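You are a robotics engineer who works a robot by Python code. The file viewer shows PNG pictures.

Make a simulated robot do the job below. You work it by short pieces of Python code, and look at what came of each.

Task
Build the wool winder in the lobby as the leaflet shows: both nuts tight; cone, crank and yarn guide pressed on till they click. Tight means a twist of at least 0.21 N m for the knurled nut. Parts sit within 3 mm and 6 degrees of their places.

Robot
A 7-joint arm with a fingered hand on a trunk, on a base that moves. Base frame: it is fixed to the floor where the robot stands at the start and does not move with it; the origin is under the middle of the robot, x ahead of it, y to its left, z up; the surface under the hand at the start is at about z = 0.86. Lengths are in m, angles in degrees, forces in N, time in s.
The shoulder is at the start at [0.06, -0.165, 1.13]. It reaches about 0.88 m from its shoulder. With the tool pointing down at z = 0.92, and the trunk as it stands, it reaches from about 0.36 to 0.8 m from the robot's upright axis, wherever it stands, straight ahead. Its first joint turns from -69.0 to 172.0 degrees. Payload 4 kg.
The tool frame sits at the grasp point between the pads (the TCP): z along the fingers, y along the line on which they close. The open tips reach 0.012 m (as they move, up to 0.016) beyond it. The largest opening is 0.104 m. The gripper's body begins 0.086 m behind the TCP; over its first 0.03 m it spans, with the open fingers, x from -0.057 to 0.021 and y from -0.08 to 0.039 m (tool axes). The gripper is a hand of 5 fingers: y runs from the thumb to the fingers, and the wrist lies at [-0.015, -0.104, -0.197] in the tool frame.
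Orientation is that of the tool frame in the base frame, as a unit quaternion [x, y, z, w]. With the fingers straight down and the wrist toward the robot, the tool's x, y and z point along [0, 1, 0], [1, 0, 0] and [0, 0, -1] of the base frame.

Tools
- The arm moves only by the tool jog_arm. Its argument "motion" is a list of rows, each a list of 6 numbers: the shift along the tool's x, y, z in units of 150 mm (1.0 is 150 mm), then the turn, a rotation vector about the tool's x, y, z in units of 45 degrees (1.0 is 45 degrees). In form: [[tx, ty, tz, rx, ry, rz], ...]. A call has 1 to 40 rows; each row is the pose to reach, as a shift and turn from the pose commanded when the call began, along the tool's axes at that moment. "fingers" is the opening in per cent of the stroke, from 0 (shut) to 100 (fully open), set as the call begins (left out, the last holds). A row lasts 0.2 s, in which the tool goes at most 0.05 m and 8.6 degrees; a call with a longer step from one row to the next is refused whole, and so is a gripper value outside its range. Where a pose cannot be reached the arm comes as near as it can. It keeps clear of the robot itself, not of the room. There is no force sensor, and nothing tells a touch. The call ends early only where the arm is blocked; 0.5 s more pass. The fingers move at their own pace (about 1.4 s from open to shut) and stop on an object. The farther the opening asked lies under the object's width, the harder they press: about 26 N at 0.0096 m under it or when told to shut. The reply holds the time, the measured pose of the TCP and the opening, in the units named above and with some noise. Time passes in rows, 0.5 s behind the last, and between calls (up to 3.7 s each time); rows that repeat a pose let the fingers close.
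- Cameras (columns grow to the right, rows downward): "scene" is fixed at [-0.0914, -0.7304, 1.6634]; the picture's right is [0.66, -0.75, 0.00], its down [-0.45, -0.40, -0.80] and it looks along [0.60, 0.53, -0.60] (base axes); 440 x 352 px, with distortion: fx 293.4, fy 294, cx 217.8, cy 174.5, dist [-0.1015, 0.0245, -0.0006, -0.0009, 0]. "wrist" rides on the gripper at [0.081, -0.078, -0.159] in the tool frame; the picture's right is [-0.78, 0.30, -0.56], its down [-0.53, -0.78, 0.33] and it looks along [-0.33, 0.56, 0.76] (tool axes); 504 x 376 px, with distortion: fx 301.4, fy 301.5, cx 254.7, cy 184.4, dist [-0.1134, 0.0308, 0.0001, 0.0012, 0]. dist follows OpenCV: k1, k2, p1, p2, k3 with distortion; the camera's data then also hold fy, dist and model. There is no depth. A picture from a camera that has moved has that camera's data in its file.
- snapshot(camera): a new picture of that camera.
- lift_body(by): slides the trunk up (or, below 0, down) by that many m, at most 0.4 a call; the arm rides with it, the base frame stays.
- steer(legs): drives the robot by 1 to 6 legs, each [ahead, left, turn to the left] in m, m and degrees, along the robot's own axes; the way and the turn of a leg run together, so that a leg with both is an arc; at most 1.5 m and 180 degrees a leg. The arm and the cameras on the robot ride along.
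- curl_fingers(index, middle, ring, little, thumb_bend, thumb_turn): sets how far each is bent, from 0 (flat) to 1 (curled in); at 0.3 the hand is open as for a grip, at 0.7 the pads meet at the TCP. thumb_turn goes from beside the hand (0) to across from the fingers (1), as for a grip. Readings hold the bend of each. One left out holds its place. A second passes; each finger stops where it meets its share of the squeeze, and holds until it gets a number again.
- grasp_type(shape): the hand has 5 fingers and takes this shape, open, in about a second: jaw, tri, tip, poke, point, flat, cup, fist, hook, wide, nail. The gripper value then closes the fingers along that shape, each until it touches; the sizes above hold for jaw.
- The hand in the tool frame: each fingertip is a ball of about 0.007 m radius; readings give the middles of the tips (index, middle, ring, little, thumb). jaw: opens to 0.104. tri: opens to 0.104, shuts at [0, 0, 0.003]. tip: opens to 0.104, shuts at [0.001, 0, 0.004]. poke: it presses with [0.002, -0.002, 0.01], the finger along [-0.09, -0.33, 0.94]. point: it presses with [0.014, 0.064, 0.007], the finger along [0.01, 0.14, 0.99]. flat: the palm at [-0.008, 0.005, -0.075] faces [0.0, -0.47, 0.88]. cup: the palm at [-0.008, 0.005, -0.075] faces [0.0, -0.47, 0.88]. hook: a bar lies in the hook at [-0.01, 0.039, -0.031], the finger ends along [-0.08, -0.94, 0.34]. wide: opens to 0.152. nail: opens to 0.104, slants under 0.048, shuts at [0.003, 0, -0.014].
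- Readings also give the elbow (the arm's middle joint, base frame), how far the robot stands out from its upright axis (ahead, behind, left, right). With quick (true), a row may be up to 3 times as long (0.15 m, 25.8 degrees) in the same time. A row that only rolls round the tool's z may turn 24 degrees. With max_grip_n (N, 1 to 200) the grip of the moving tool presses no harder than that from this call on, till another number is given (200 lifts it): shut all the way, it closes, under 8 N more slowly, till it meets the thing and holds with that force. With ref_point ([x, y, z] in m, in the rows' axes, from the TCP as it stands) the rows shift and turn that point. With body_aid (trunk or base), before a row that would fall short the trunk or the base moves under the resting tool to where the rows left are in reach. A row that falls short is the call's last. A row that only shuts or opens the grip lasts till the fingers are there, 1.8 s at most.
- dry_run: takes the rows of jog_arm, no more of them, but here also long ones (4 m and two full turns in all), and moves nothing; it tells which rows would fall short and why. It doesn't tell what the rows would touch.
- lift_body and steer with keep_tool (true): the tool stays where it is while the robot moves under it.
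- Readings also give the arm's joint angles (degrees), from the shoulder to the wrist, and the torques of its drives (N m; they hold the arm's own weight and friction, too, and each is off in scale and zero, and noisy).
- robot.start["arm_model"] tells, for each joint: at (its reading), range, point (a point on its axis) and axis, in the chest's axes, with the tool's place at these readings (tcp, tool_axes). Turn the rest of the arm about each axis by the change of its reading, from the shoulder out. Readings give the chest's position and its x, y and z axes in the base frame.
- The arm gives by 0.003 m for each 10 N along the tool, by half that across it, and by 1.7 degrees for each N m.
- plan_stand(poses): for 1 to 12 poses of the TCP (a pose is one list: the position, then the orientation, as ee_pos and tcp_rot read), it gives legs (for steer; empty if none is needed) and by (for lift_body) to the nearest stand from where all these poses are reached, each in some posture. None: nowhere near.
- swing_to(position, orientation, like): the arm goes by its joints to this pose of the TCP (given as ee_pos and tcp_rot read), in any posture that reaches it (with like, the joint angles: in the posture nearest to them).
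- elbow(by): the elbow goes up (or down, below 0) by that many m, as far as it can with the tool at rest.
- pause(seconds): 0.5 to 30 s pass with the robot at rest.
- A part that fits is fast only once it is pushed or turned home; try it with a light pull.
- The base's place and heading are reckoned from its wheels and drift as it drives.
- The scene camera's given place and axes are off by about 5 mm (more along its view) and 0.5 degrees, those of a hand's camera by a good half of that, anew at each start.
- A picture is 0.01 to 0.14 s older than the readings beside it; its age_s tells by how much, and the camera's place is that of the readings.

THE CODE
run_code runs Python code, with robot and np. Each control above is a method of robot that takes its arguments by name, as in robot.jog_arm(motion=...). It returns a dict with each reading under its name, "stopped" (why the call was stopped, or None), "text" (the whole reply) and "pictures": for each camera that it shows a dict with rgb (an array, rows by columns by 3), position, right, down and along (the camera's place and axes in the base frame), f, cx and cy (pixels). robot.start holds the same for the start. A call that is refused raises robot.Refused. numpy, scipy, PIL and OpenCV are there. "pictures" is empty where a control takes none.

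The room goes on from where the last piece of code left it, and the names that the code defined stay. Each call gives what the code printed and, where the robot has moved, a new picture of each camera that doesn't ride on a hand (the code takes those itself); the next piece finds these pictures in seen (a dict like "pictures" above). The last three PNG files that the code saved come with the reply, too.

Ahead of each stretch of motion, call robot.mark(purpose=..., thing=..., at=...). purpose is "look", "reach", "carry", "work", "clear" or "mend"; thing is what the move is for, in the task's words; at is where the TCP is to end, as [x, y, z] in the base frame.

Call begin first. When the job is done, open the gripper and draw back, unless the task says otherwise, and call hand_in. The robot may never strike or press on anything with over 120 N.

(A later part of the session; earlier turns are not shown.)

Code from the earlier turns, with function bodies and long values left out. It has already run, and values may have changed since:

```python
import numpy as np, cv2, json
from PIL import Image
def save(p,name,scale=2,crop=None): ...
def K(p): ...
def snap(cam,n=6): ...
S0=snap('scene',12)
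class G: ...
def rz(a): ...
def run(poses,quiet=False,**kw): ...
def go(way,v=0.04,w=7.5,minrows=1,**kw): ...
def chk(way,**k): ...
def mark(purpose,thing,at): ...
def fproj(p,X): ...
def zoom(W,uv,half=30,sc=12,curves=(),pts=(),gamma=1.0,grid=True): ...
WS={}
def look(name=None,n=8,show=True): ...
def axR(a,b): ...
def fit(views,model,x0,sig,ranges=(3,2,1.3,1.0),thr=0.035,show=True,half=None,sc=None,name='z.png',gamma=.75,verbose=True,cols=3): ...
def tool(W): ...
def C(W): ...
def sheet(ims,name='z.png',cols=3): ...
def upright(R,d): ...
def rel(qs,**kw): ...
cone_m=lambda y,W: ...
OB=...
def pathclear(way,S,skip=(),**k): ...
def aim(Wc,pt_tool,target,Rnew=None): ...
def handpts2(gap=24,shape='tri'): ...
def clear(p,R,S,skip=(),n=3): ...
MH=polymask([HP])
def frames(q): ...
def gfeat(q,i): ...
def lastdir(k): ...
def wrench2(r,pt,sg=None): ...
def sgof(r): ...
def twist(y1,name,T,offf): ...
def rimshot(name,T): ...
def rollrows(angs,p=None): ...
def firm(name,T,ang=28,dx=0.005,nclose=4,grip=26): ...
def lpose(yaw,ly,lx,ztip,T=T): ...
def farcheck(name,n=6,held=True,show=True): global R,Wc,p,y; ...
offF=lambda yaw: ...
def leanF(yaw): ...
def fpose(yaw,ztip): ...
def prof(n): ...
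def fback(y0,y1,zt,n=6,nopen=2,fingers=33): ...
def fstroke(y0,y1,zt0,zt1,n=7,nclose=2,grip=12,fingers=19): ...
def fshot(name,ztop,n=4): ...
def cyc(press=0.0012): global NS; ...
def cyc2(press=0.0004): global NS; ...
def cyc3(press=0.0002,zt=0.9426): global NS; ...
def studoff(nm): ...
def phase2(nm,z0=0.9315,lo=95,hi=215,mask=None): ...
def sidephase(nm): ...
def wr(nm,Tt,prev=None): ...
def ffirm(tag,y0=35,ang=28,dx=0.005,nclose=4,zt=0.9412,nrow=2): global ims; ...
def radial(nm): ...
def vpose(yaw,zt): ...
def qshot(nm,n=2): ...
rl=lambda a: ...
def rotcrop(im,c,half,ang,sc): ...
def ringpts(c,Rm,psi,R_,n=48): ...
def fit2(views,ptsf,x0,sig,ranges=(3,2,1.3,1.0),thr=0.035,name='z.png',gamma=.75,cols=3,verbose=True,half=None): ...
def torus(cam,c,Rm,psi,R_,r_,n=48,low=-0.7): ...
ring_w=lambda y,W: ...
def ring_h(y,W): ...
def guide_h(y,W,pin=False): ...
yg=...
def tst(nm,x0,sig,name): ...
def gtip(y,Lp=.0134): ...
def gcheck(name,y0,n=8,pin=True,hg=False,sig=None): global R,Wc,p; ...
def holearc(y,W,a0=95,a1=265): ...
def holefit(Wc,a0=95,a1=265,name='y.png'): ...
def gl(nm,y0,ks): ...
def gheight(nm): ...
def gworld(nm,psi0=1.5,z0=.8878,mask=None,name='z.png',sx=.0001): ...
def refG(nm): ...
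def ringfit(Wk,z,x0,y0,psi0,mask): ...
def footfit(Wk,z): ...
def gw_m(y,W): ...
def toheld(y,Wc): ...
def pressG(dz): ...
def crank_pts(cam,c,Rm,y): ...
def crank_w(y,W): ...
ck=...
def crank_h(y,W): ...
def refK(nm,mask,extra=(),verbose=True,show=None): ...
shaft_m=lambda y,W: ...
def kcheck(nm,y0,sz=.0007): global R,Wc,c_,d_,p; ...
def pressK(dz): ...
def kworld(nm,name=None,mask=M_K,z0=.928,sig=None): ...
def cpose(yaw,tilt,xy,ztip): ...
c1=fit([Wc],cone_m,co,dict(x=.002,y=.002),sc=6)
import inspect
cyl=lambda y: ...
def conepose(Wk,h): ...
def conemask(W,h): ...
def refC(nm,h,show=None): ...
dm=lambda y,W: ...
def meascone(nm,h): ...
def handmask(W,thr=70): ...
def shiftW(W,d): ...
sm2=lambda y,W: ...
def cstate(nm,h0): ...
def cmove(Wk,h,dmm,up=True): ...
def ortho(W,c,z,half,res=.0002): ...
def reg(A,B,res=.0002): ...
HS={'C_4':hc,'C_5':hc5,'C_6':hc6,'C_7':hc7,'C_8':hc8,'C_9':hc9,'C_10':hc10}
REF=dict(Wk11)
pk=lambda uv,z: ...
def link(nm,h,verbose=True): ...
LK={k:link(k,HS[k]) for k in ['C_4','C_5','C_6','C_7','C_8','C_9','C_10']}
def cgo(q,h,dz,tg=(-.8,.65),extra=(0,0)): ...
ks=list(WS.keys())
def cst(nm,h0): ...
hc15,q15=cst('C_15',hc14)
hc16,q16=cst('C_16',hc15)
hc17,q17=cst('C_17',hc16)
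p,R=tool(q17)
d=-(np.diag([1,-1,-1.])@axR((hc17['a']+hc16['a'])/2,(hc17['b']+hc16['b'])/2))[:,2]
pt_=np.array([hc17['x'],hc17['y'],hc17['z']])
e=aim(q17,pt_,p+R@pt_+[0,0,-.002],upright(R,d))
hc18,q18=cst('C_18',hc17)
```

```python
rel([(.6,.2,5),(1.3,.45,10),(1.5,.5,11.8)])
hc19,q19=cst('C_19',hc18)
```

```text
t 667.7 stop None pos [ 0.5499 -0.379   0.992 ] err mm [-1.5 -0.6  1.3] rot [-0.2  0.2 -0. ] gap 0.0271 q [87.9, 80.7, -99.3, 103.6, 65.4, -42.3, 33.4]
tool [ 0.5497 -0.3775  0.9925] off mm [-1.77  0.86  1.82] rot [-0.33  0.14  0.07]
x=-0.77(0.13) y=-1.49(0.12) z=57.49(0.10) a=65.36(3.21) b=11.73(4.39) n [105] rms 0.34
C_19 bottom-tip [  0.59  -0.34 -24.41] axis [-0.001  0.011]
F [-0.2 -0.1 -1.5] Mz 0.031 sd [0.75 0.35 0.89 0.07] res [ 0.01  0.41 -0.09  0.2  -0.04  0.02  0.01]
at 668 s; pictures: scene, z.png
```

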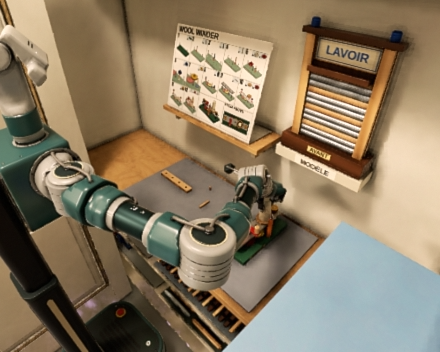

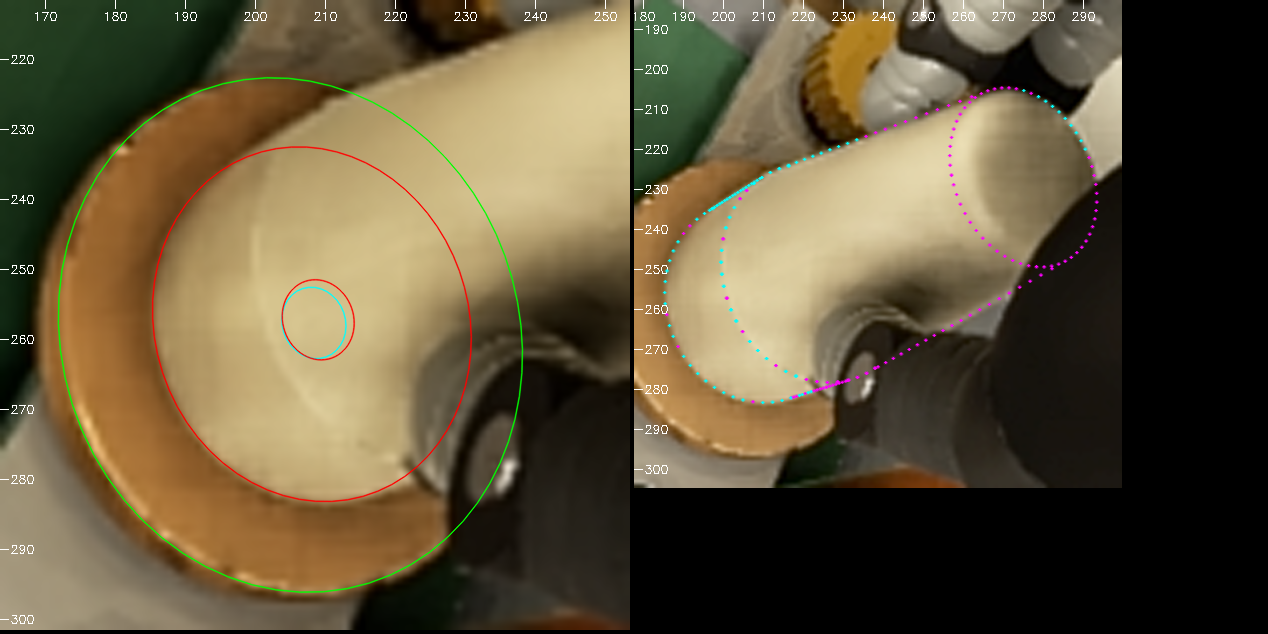

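```python
rel([(.15,.05,1.3)])
hc20,q20=cst('C_20',hc19)
```

```text
t 668.2 stop None pos [ 0.5493 -0.3783  0.9923] err mm [-2.3  0.   0.3] rot [-0.2  0.2 -0. ] gap 0.0271 q [88.0, 80.8, -99.2, 103.8, 65.3, -42.4, 33.4]
tool [ 0.5489 -0.3777  0.994 ] off mm [-2.69  0.67  2.  ] rot [-0.31  0.2   0.22]
x=-0.76(0.11) y=-1.35(0.12) z=57.48(0.10) a=60.30(2.84) b=9.11(2.90) n [112] rms 0.35
C_20 bottom-tip [  0.66  -0.16 -23.34] axis [-0.006  0.007]
F [ 1.1 -0.  -2.6] Mz 0.033 sd [0.75 0.35 0.88 0.07] res [ 0.27  0.29 -0.16  0.15 -0.03  0.02  0.01]
at 668 s; pictures: scene, z.png
```

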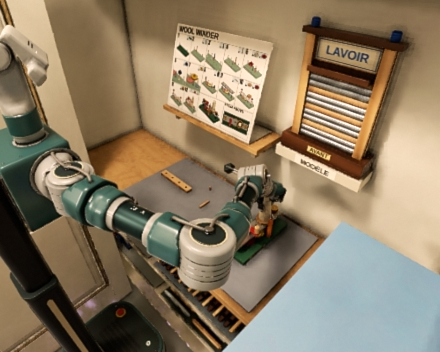

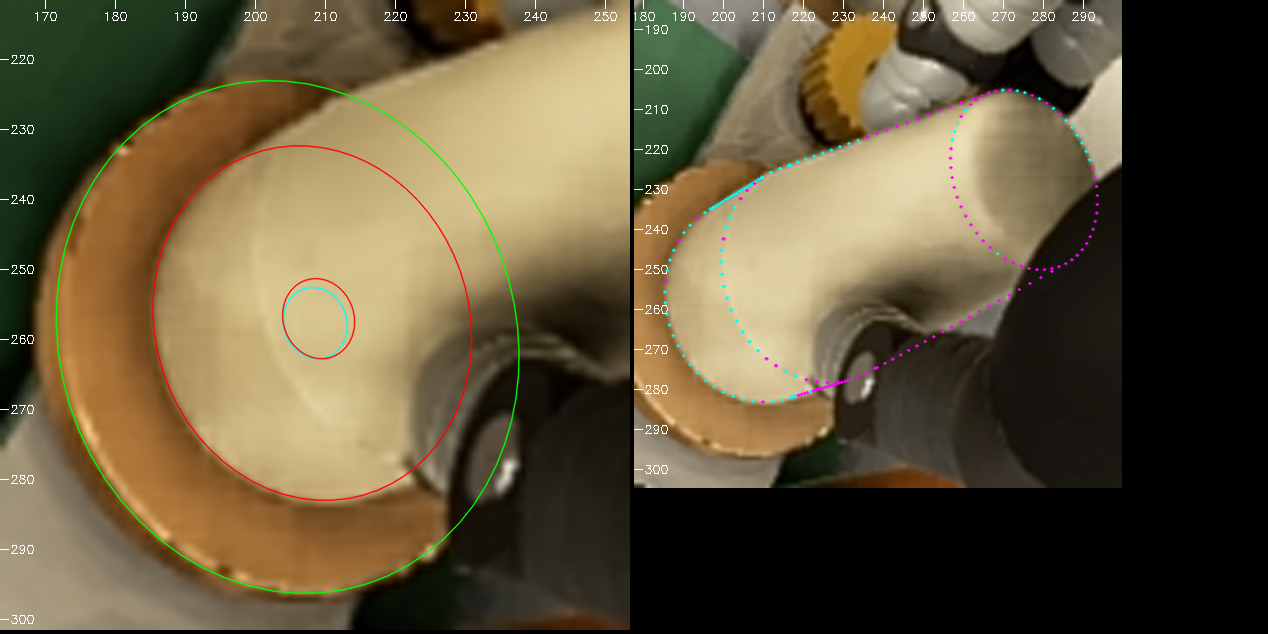

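```python
rel([(.6,.05,1.0)])
hc21,q21=cst('C_21',hc20)
for k,q,h in (('17',q17,hc17),('18',q18,hc18),('19',q19,hc19),('20',q20,hc20),('21',q21,hc21)):
    Wd=dict(q); Wd['mask']=conemask(q,h)
    dd=fit([Wd],dm,dict(x=.5514,y=-.378,z=.9275,r=.0288,h=.0065),dict(x=.002,y=.002),name=None,verbose=False)
    c,a=conepose(q,h); ray_=c-q['position']; c2_=c+ray_/ray_[2]*(.934-c[2])
    print(k,'disc',np.round([dd['x']*1e3,dd['y']*1e3],2),'cone on disc plane',(c2_[:2]*1e3).round(2),'rel',((c2_[:2]-[dd['x'],dd['y']])*1e3).round(2),WS['C_'+k]['r']['joint angles'])
```

```text
t 668.8 stop None pos [ 0.5507 -0.3788  0.9924] err mm [-1.5 -0.5 -0.6] rot [-0.3  0.1  0. ] gap 0.0272 q [88.0, 80.6, -99.1, 103.6, 65.5, -42.6, 33.3]
tool [ 0.5509 -0.3782  0.9932] off mm [-1.31  0.04  0.16] rot [-0.26  0.18  0.01]
x=-0.75(0.12) y=-1.86(0.12) z=57.49(0.10) a=66.88(2.81) b=11.37(3.59) n [106] rms 0.37
C_21 bottom-tip [  1.13  -0.41 -23.15] axis [0.001 0.009]
F [-0.3 -0.1 -4.3] Mz 0.053 sd [0.74 0.35 0.88 0.07] res [ 0.57 -0.28 -0.19  0.16 -0.06 -0.02  0.01]
17 disc [ 551.21 -378.08] cone on disc plane [ 553.11 -379.28] rel [ 1.9 -1.2] [88.3, 81.1, -99.8, 104.3, 64.3, -41.8, 34.3]
18 disc [ 550.83 -377.85] cone on disc plane [ 551.75 -378.14] rel [ 0.92 -0.29] [87.5, 80.7, -99.8, 103.3, 64.6, -40.8, 33.7]
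19 disc [ 551.32 -378.15] cone on disc plane [ 552.82 -379.3 ] rel [ 1.49 -1.15] [87.9, 80.7, -99.3, 103.6, 65.4, -42.3, 33.4]
20 disc [ 551.49 -378.19] cone on disc plane [ 553.35 -379.52] rel [ 1.87 -1.33] [88.0, 80.8, -99.2, 103.8, 65.3, -42.4, 33.4]
21 disc [ 551.61 -378.32] cone on disc plane [ 553.9  -379.83] rel [ 2.3  -1.51] [88.0, 80.6, -99.1, 103.6, 65.5, -42.6, 33.3]
at 669 s; pictures: scene, z.png
```

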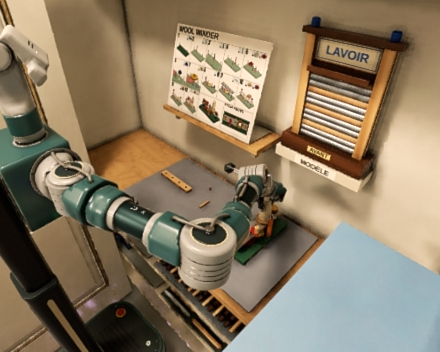

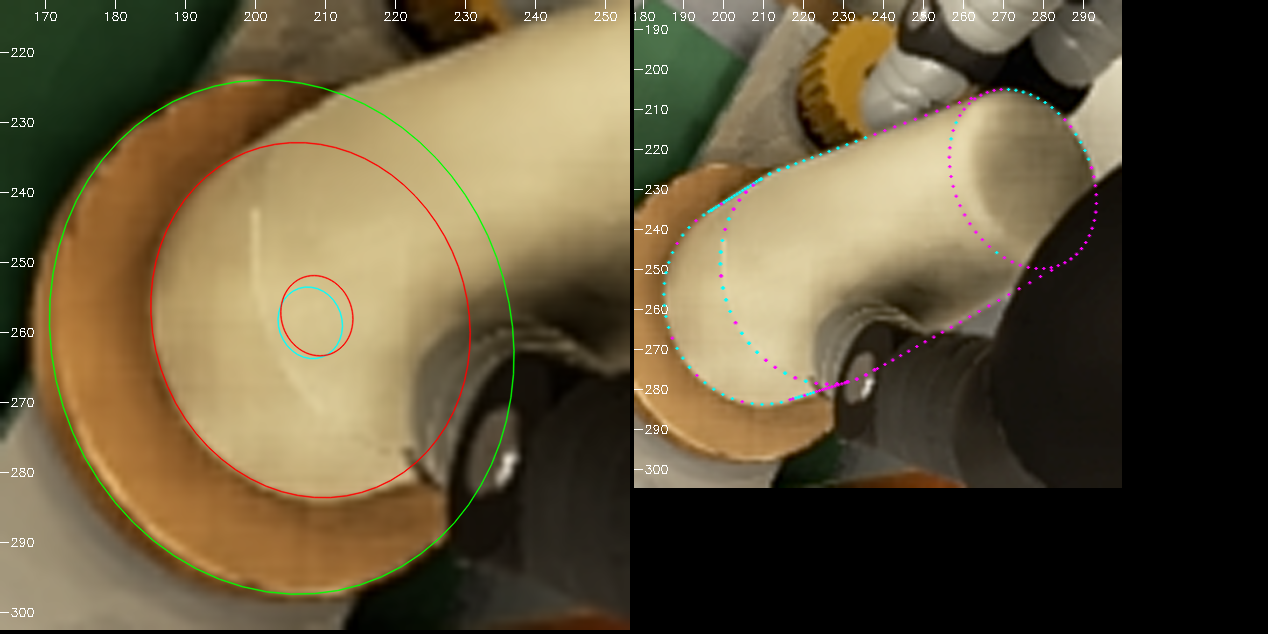

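```python
OB['cone']=(np.array([.552,-.3787]),.020,.96); OB['cone2']=(np.array([.552,-.3787]),.0175,.99); OB['cone3']=(np.array([.552,-.3787]),.0155,1.019)
W=WS['C_21']; q=C(W); p,R=tool(q)
def camat(pn,Rn):
    v=dict(q); M=Rn@R.T
    v['position']=pn+M@(q['position']-p)
    for k in ('right','down','along'): v[k]=M@q[k]
    return v
KP={'nutN':(.4095,-.37,.946),'crank':(.463,-.373,.957),'knob':(.46,-.41,.98),'ring':(.5268,-.4172,.99),'gfoot':(.5268,-.4172,.89),'coneB':(.552,-.3787,.934),'coneT':(.552,-.3787,1.018),'nutF':(.6053,-.3817,.946)}
for pn,dy in (((.44,-.40,1.09),0),((.44,-.44,1.10),0),((.42,-.44,1.10),-10),((.45,-.46,1.12),-10),((.42,-.42,1.12),-20),((.40,-.40,1.10),-25),((.40,-.44,1.12),0)):
    v=camat(np.array(pn),rz(dy)@R); uv=fproj(v,np.array(list(KP.values())))
    print(pn,dy,{k:(int(a),int(b),'X' if not(0<=a<504 and 0<=b<376) or MH[int(b),int(a)] else '') for k,(a,b) in zip(KP,uv)},clear(np.array(pn),rz(dy)@R,handpts2(52),n=2))
```

```text
(0.44, -0.4, 1.09) 0 {'nutN': (125, 291, ''), 'crank': (158, 240, ''), 'knob': (198, 256, ''), 'ring': (231, 202, ''), 'gfoot': (192, 228, ''), 'coneB': (189, 185, ''), 'coneT': (224, 153, ''), 'nutF': (211, 152, '')} [(88.1, 'cone3'), (97.4, 'shelf')]
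(0.44, -0.44, 1.1) 0 {'nutN': (84, 272, ''), 'crank': (120, 222, ''), 'knob': (158, 238, ''), 'ring': (196, 185, ''), 'gfoot': (164, 215, ''), 'coneB': (158, 170, ''), 'coneT': (187, 135, ''), 'nutF': (183, 138, '')} [(100.2, 'shelf2'), (105.5, 'cone3')]
(0.42, -0.44, 1.1) -10 {'nutN': (92, 266, ''), 'crank': (118, 213, ''), 'knob': (159, 222, ''), 'ring': (188, 166, ''), 'gfoot': (157, 199, ''), 'coneB': (146, 156, ''), 'coneT': (171, 117, ''), 'nutF': (165, 120, '')} [(112.7, 'knob'), (116.9, 'guidering')]
(0.45, -0.46, 1.12) -10 {'nutN': (54, 294, ''), 'crank': (82, 238, ''), 'knob': (123, 249, ''), 'ring': (155, 189, ''), 'gfoot': (130, 218, ''), 'coneB': (116, 176, ''), 'coneT': (136, 140, ''), 'nutF': (137, 138, '')} [(90.3, 'shelf2'), (117.1, 'blue?')]
(0.42, -0.42, 1.12) -20 {'nutN': (108, 285, ''), 'crank': (123, 231, ''), 'knob': (164, 235, ''), 'ring': (181, 176, ''), 'gfoot': (152, 206, ''), 'coneB': (137, 168, ''), 'coneT': (160, 133, ''), 'nutF': (149, 129, '')} [(120.8, 'shelf2'), (128.6, 'cone3')]
(0.4, -0.4, 1.1) -25 {'nutN': (135, 266, ''), 'crank': (145, 212, ''), 'knob': (187, 213, ''), 'ring': (197, 154, ''), 'gfoot': (166, 188, ''), 'coneB': (149, 150, ''), 'coneT': (175, 112, ''), 'nutF': (158, 111, '')} [(112.8, 'knob'), (125.4, 'cone3')]
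(0.4, -0.44, 1.12) 0 {'nutN': (103, 240, ''), 'crank': (134, 198, ''), 'knob': (169, 211, ''), 'ring': (202, 167, ''), 'gfoot': (171, 197, ''), 'coneB': (167, 155, ''), 'coneT': (194, 121, ''), 'nutF': (189, 127, '')} [(124.4, 'blue?'), (133.8, 'knob')]
at 669 s; pictures: none, as the robot has not moved
```

```python
b=G.p.copy(); R_=G.R
b0=b+np.array([-.0007,-.0001,-.003])
Rend=rz(-4)@R_
way=[(b0+[0,0,.03],R_),(b0+[-.008,0,.054],R_),(np.array([.49,-.392,1.075]),rz(-2)@R_),(np.array([.43,-.41,1.095]),Rend)]
pathclear(way,handpts2(44),p0=b0); chk([(b0,R_)]+way,v=.025)
mark('clear','cone',[.43,-.41,1.095])
run([(b0,R_)])
r=run([(b0,R_)]*2,fingers=44); print(r['finger_gap'],r['fingertips'])
```

```text
[(3.3, 'cone2'), (5.0, 'cone3'), (20.2, 'guidering'), (23.6, 'cone'), (25.5, 'shelf2'), (28.5, 'guide'), (32.4, 'brass')]
9 every row is in reach

t 669.3 stop None pos [ 0.5493 -0.3787  0.9925] err mm [-2.2 -0.3  2.5] rot [-0.4 -0.1  0. ] gap 0.0272 q [87.7, 80.8, -99.2, 103.9, 65.0, -42.2, 33.7]
t 671.0 stop None pos [ 0.5489 -0.3781  0.9918] err mm [-2.6  0.3  1.8] rot [-0.3 -0.1  0. ] gap 0.0462 q [87.7, 80.8, -99.2, 103.8, 65.1, -42.2, 33.6]
0.0462 [[0.0091, 0.029, 0.0031], [-0.0084, 0.0298, 0.0041], [-0.0248, -0.0068, -0.0561], [-0.0362, -0.0079, -0.0622], [-0.0002, -0.0313, 0.0032]]
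at 671 s; pictures: scene
```

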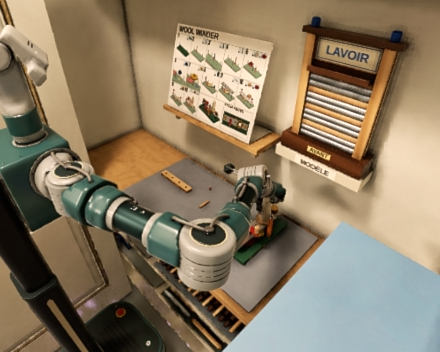

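```python
go(way,v=.022)
W=look('END',n=16,show=False); save(W,'w.png',3)
Sx=snap('scene',12); Image.fromarray(zoom(Sx,(255,225),60,9,grid=False)).save('z.png')
```

```text
t 673.4 stop None pos [ 0.4282 -0.4092  1.0975] err mm [-1.8  0.8  2.5] rot [-0.1  0.1  0.2] gap 0.0463 q [95.6, 103.1, -86.7, 122.2, 77.1, -60.3, 25.3]
tool [ 0.4268 -0.4099  1.0961] off mm [-3.25  0.15  1.05] rot [-0.28  0.04  0.22]
at 673 s; pictures: scene, w.png, z.png
```

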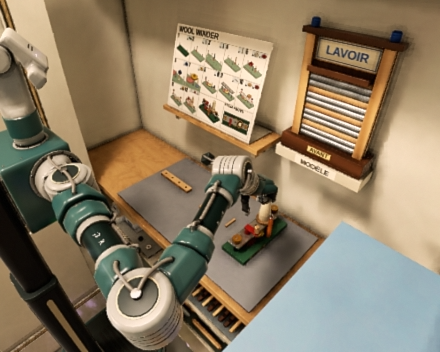

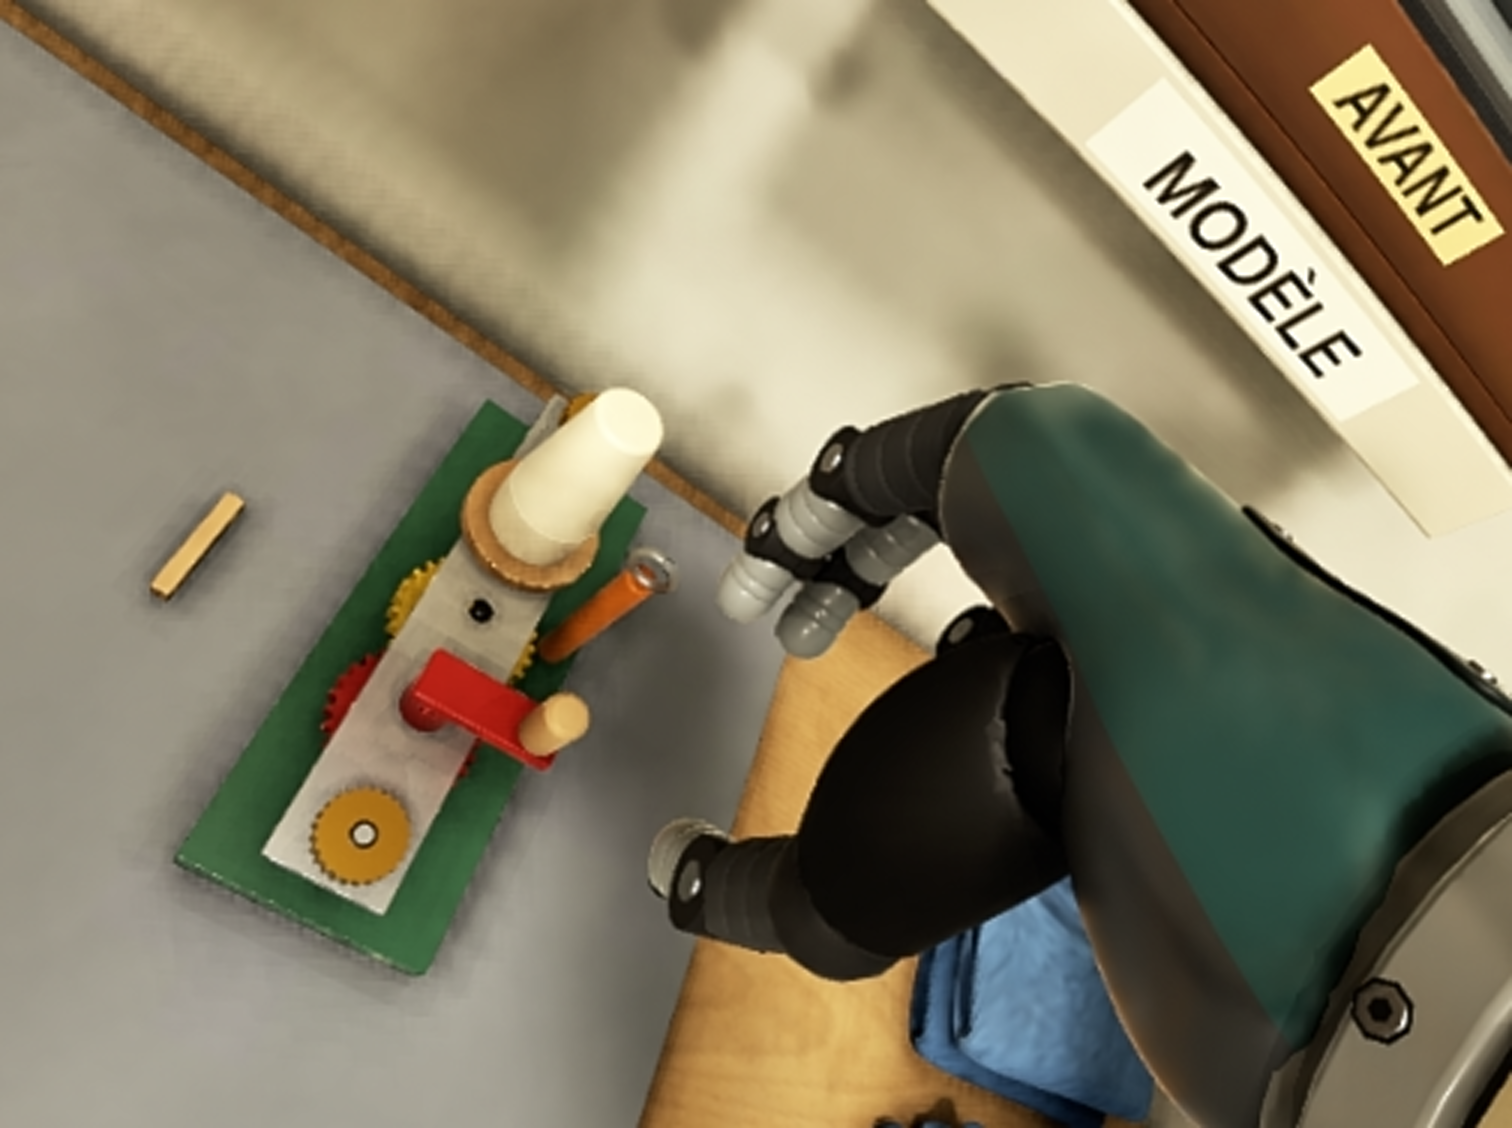

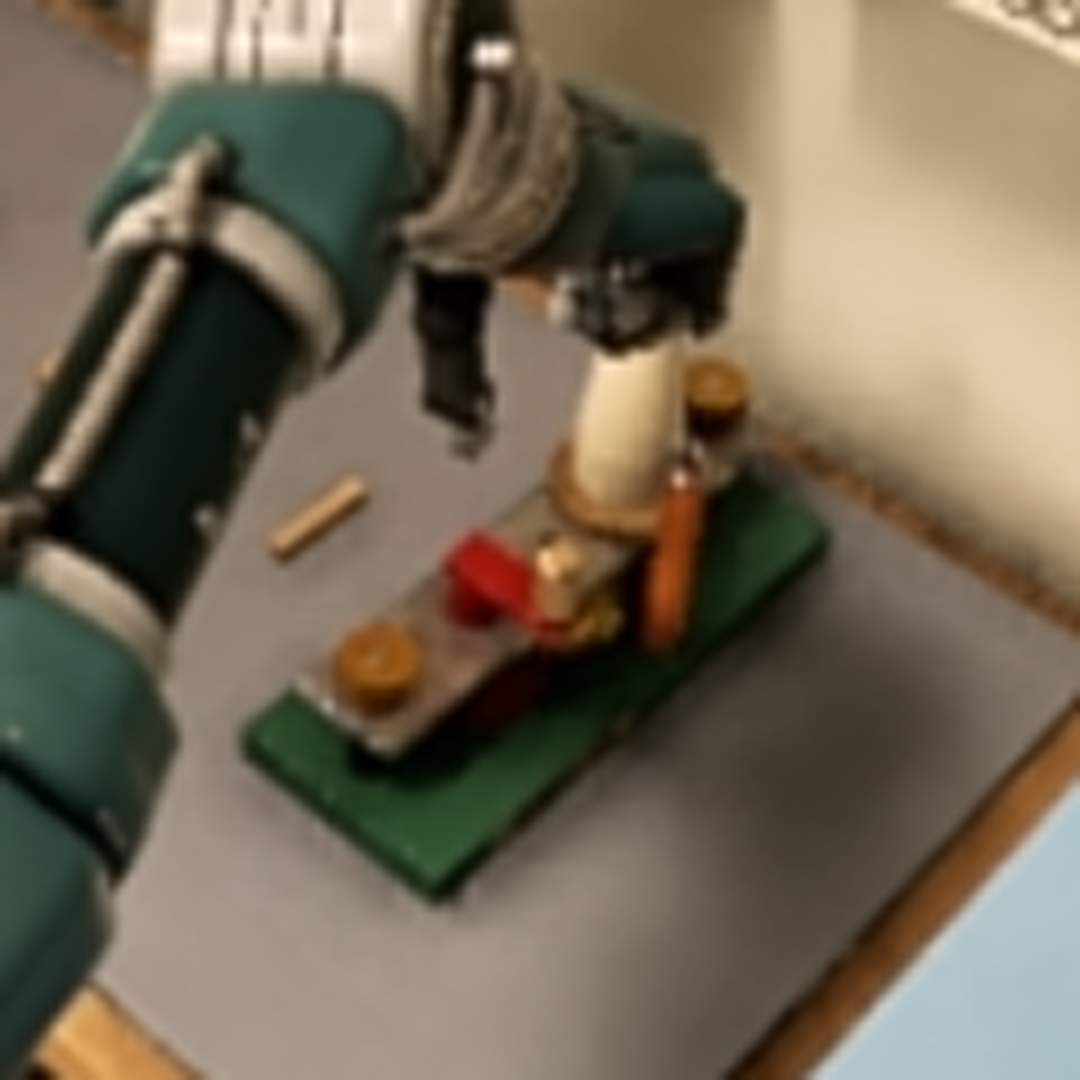

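```python
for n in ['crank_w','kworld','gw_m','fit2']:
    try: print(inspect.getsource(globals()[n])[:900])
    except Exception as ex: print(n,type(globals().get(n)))
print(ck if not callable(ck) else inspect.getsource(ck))
Wk=refK('END',MH,extra=[((.552,-.3787),.021,.934,1.02),((.463,-.373),.014,.927,.958),((.4604,-.41),.014,.927,.98)])
cf=fit([Wk],cone_m,dict(c1,x=.552,y=-.3787,z=.934,a=0,b=0),dict(x=.002,y=.002,z=.001,a=.03,b=.03),name=None); ims=G.ims[:]
sheet(ims,'z.png',1)
sheet([cv2.resize(S0['rgb'],None,fx=2,fy=2,interpolation=cv2.INTER_CUBIC),cv2.resize(Sx['rgb'],None,fx=2,fy=2,interpolation=cv2.INTER_CUBIC)],'z2.png',2)
```

```text
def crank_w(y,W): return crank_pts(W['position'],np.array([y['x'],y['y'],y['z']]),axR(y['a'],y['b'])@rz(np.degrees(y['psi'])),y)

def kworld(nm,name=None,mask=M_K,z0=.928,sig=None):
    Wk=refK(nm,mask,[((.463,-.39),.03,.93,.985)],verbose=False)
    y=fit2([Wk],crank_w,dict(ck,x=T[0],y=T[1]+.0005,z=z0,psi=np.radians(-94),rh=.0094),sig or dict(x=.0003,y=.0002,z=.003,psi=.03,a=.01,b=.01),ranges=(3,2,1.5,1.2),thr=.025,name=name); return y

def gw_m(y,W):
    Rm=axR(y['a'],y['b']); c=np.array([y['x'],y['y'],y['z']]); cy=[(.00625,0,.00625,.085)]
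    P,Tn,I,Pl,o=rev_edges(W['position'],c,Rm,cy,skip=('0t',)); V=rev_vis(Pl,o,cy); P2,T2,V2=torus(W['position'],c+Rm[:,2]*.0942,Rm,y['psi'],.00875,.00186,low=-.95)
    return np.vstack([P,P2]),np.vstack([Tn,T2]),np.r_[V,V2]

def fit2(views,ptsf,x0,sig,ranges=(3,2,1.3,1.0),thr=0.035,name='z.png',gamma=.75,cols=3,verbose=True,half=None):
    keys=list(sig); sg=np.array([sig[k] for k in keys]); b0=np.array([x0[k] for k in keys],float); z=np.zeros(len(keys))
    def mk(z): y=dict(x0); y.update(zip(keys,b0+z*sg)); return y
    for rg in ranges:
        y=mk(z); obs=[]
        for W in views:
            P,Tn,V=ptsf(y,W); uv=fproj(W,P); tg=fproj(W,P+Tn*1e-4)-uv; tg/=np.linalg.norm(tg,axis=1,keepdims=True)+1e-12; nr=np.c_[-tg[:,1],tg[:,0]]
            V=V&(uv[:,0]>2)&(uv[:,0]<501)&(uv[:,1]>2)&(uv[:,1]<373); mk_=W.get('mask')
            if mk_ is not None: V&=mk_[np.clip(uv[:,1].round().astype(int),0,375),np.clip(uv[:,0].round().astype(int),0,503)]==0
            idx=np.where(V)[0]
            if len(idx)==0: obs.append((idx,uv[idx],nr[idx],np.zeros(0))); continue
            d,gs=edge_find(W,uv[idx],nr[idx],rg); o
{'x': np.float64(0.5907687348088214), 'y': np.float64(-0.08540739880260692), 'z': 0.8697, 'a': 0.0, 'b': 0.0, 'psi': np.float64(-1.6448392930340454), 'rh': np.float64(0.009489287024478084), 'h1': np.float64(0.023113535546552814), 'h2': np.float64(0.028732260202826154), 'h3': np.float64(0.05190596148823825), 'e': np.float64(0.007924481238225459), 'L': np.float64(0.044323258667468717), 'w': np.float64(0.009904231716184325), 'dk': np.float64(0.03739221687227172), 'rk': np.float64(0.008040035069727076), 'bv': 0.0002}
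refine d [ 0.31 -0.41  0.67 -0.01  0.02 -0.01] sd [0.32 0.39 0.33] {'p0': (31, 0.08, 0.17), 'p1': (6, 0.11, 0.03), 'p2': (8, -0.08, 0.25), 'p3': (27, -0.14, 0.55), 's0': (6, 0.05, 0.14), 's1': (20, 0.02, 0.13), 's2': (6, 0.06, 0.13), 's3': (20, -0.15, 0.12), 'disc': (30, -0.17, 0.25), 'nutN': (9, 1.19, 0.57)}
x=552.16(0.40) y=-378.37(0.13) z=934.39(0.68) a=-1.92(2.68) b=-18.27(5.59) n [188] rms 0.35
at 673 s; pictures: z.png, z2.png
```

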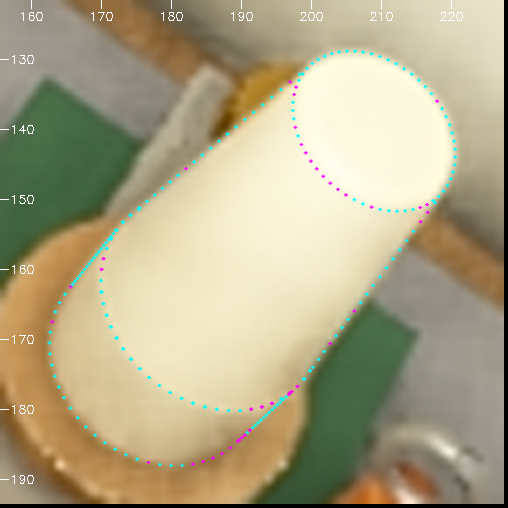

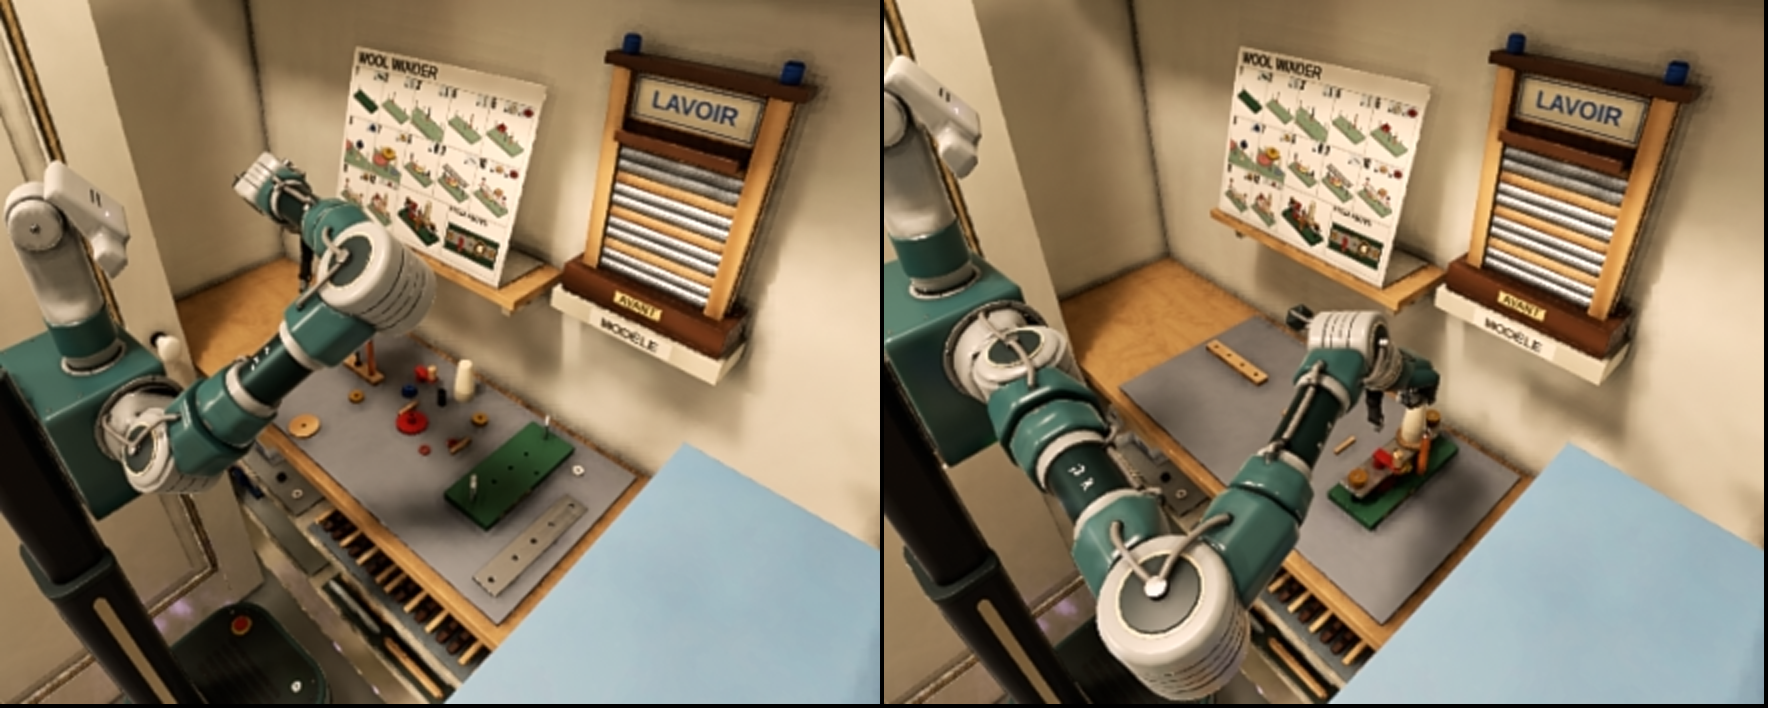

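```python
yk=fit2([Wk],crank_w,dict(ck,x=.463,y=-.3732,z=.9275,psi=np.radians(-94),rh=.0094),dict(x=.001,y=.001,z=.001,psi=.05,a=.015,b=.015),ranges=(3,2,1.5,1.2),thr=.025,name='z.png')
print('crank dir',np.degrees(yk['psi']))
gv=[Wk]+[dict(LK[k],mask=LK[k]['mk']) for k in ('C_4',)]+[dict(REF,mask=REF['mk'])]
yg=fit2(gv,gw_m,dict(x=.5268,y=-.4172,z=.8882,a=0,b=0,psi=np.radians(86)),dict(x=.001,y=.001,z=.001,a=.02,b=.02,psi=.1),name='z2.png')
print('guide ring',np.degrees(yg['psi']))
print(G.last['finger_gap'],clear(G.p+G.off,G.R,handpts2(46),n=3))
```

```text
x=463.66(0.30) y=-372.47(0.15) z=926.36(0.72) psi=-1618.26(7.62) a=-45.15(5.70) b=-2.66(8.30) n [154] rms 0.38
crank dir -92.71948133001015
Traceback (most recent call last):
  File "code440", line 3, in <module>
    gv=[Wk]+[dict(LK[k],mask=LK[k]['mk']) for k in ('C_4',)]+[dict(REF,mask=REF['mk'])]
                             ~~~~~^^^^^^
KeyError: 'mk'
at 673 s; pictures: z.png
```

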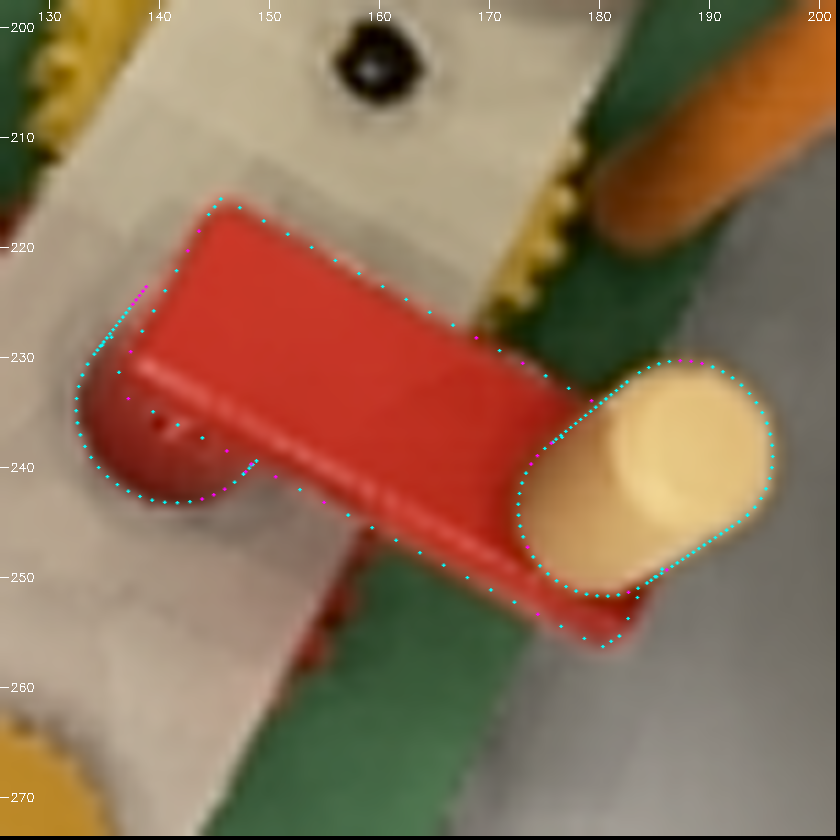

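```python
gv=[Wk,dict(LK['C_4'],mask=conemask(LK['C_4'],HS['C_4'])),dict(REF,mask=REF['mk'])]
yg=fit2(gv,gw_m,dict(x=.5268,y=-.4172,z=.8882,a=0,b=0,psi=np.radians(86)),dict(x=.001,y=.001,z=.001,a=.02,b=.02,psi=.1),name='z2.png')
print('guide ring',np.degrees(yg['psi']))
print(G.last['finger_gap'],clear(G.p+G.off,G.R,handpts2(46),n=3))
```

```text
x=526.63(0.11) y=-417.17(0.15) z=889.16(0.30) a=4.04(1.97) b=4.32(1.32) psi=1342.42(13.45) n [103, 68, 71] rms 0.43
guide ring 76.91508480033326
0.0463 [(104.9, 'cone3'), (107.0, 'knob'), (110.9, 'guidering')]
at 673 s; pictures: z2.png
```

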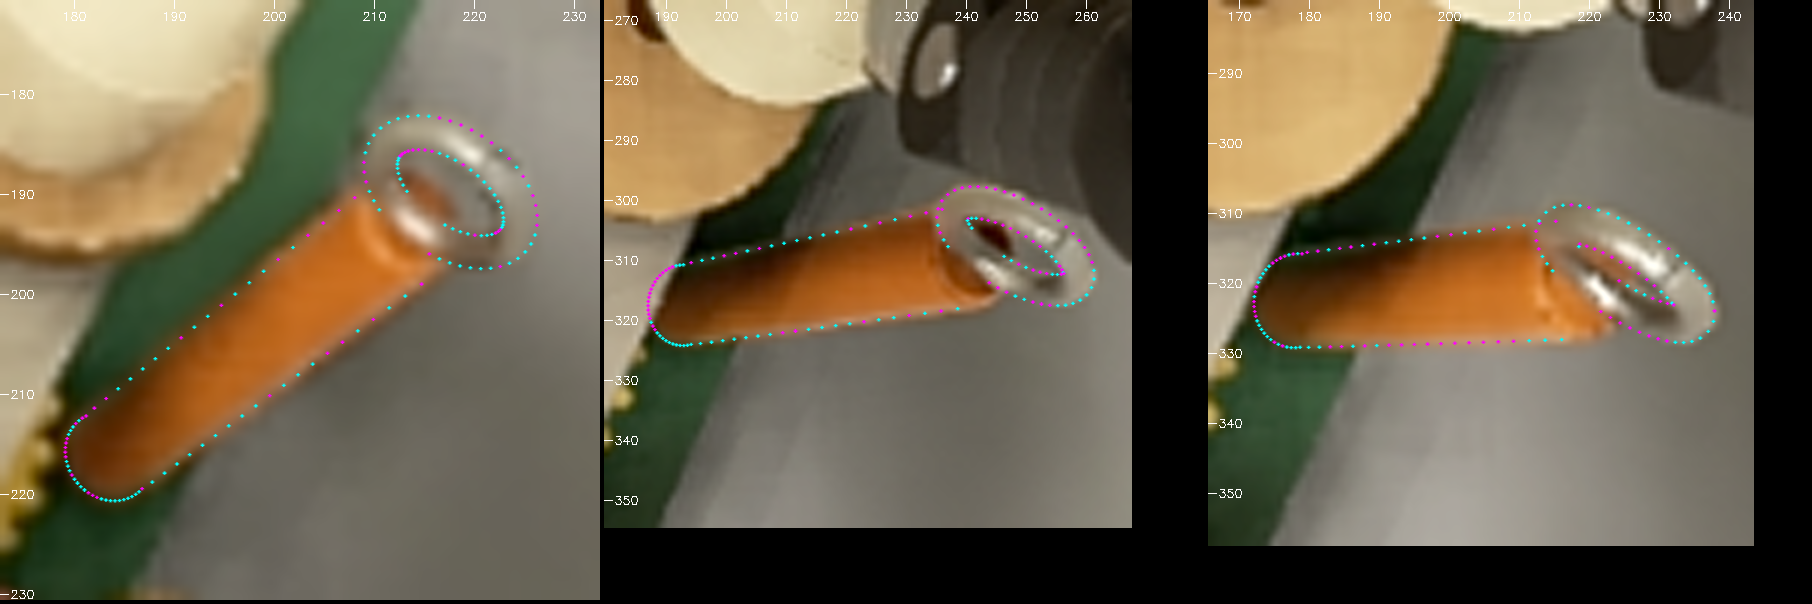

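```python
RC=np.array([.5268,-.4172,.983])
cand=[]
for k in ks[ks.index('G_20'):]+['C_15','C_17','END']:
    q=C(WS[k]); uv=fproj(q,np.array([RC]))[0]
    if 12<uv[0]<492 and 12<uv[1]<364: cand.append((k,uv,np.linalg.norm(q['position']-RC)))
ims=[]
for k,uv,d in cand:
    im=zoom(C(WS[k]),uv,26,6,grid=False); cv2.putText(im,k,(5,15),0,.5,(0,255,255),1); ims.append(im)
sheet(ims,'z.png',6)
```

```text
at 673 s; pictures: z.png
```

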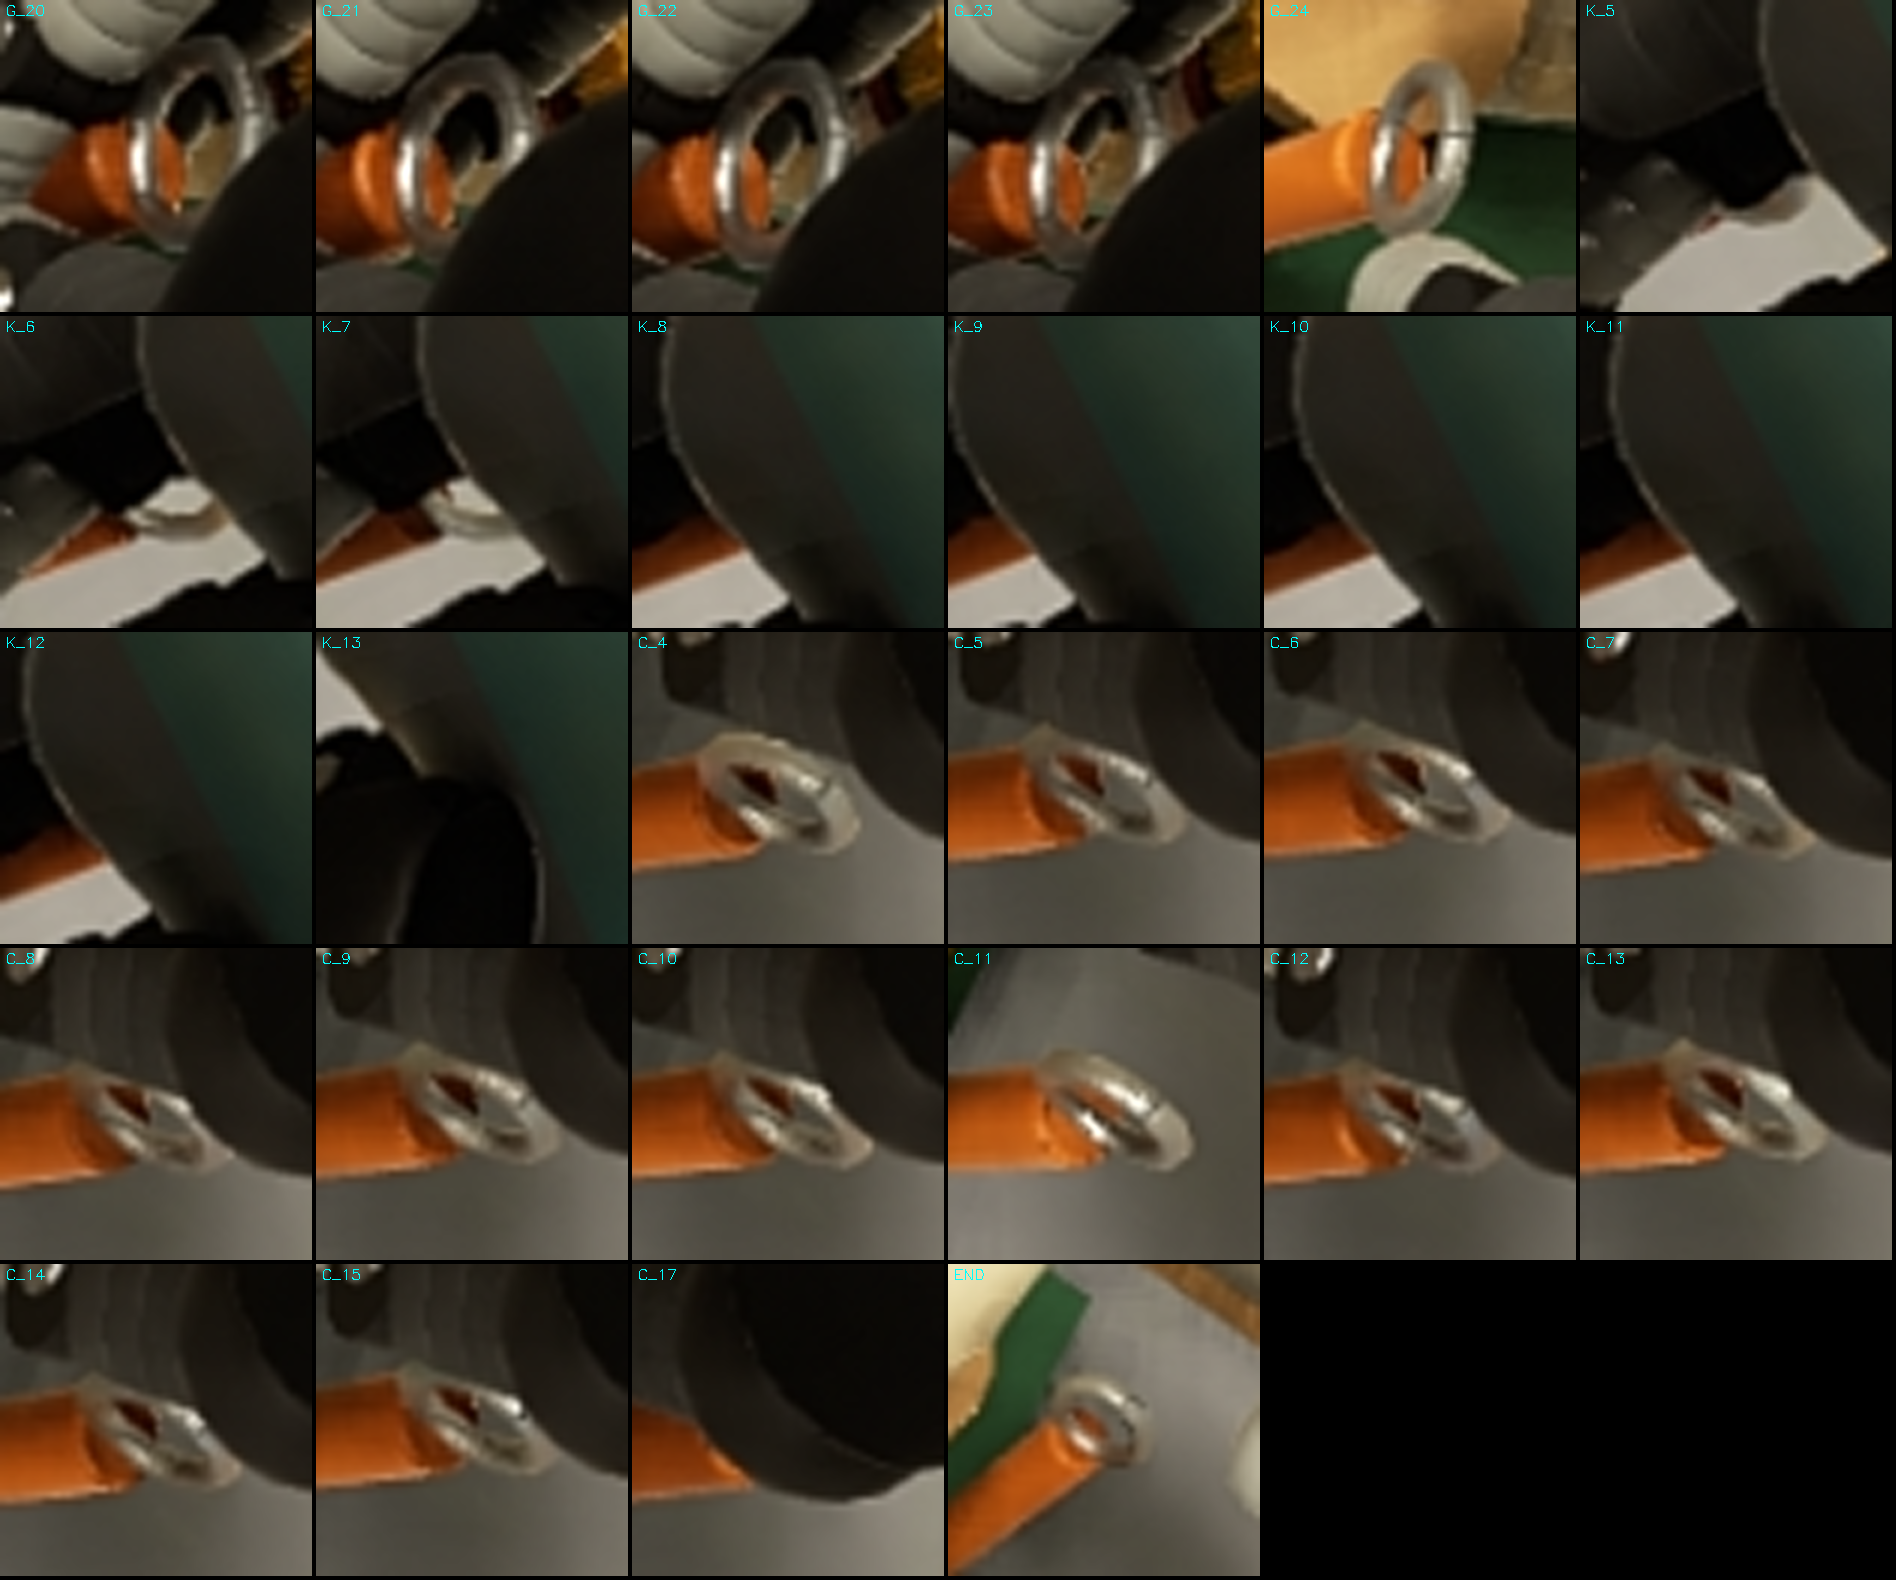

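```python
ringm=lambda y,W: torus(W['position'],np.array([y['x'],y['y'],y['z']]),axR(y['a'],y['b']),y['psi'],y['R'],y['r'],low=-1.1)
VV={'G_24':C(WS['G_24']),'C_4':LK['C_4'],'C_11':REF,'END':Wk}
ims=[]
for k,q in VV.items():
    q=dict(q); q['mask']=None
    y=fit2([q],ringm,dict(x=.527,y=-.4175,z=.983,a=0,b=0,psi=np.radians(82),R=.00875,r=.00186),dict(x=.001,y=.001,psi=.15),name=None,ranges=(2,1.5,1.2,1),thr=.025,verbose=False); print(k,'psi',np.degrees(y['psi']).round(1),np.round([y['x'],y['y']],4),'cam',np.round(q['position']-RC,3))
    for ps in (77,86):
        y=fit2([q],ringm,dict(y,psi=np.radians(ps)),dict(x=.001,y=.001),name=None,ranges=(1.5,1.2,1),thr=.025,verbose=False)
        P,_,V=ringm(y,q); ce=fproj(q,np.array([[y['x'],y['y'],y['z']]]))[0]; h=18; s_=13; im=zoom(q,ce,h,s_,grid=False); o0=np.round(ce)-h
        for u in fproj(q,P[V]):
            a=(u-o0+.5)*s_-.5; cv2.circle(im,(int(round(a[0]*16)),int(round(a[1]*16))),20,(0,255,255),-1,cv2.LINE_AA,4)
        cv2.putText(im,f'{k} {ps}',(5,15),0,.5,(0,255,255),1); ims.append(im)
sheet(ims,'z.png',4)
```

```text
G_24 psi 78.7 [ 0.5265 -0.4163] cam [-0.11  -0.029  0.187]
C_4 psi 78.0 [ 0.5273 -0.4173] cam [-0.07   0.117  0.195]
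C_11 psi 79.7 [ 0.5276 -0.4171] cam [-0.051  0.104  0.211]
END psi 79.5 [ 0.5273 -0.4175] cam [-0.184  0.091  0.267]
at 673 s; pictures: z.png
```

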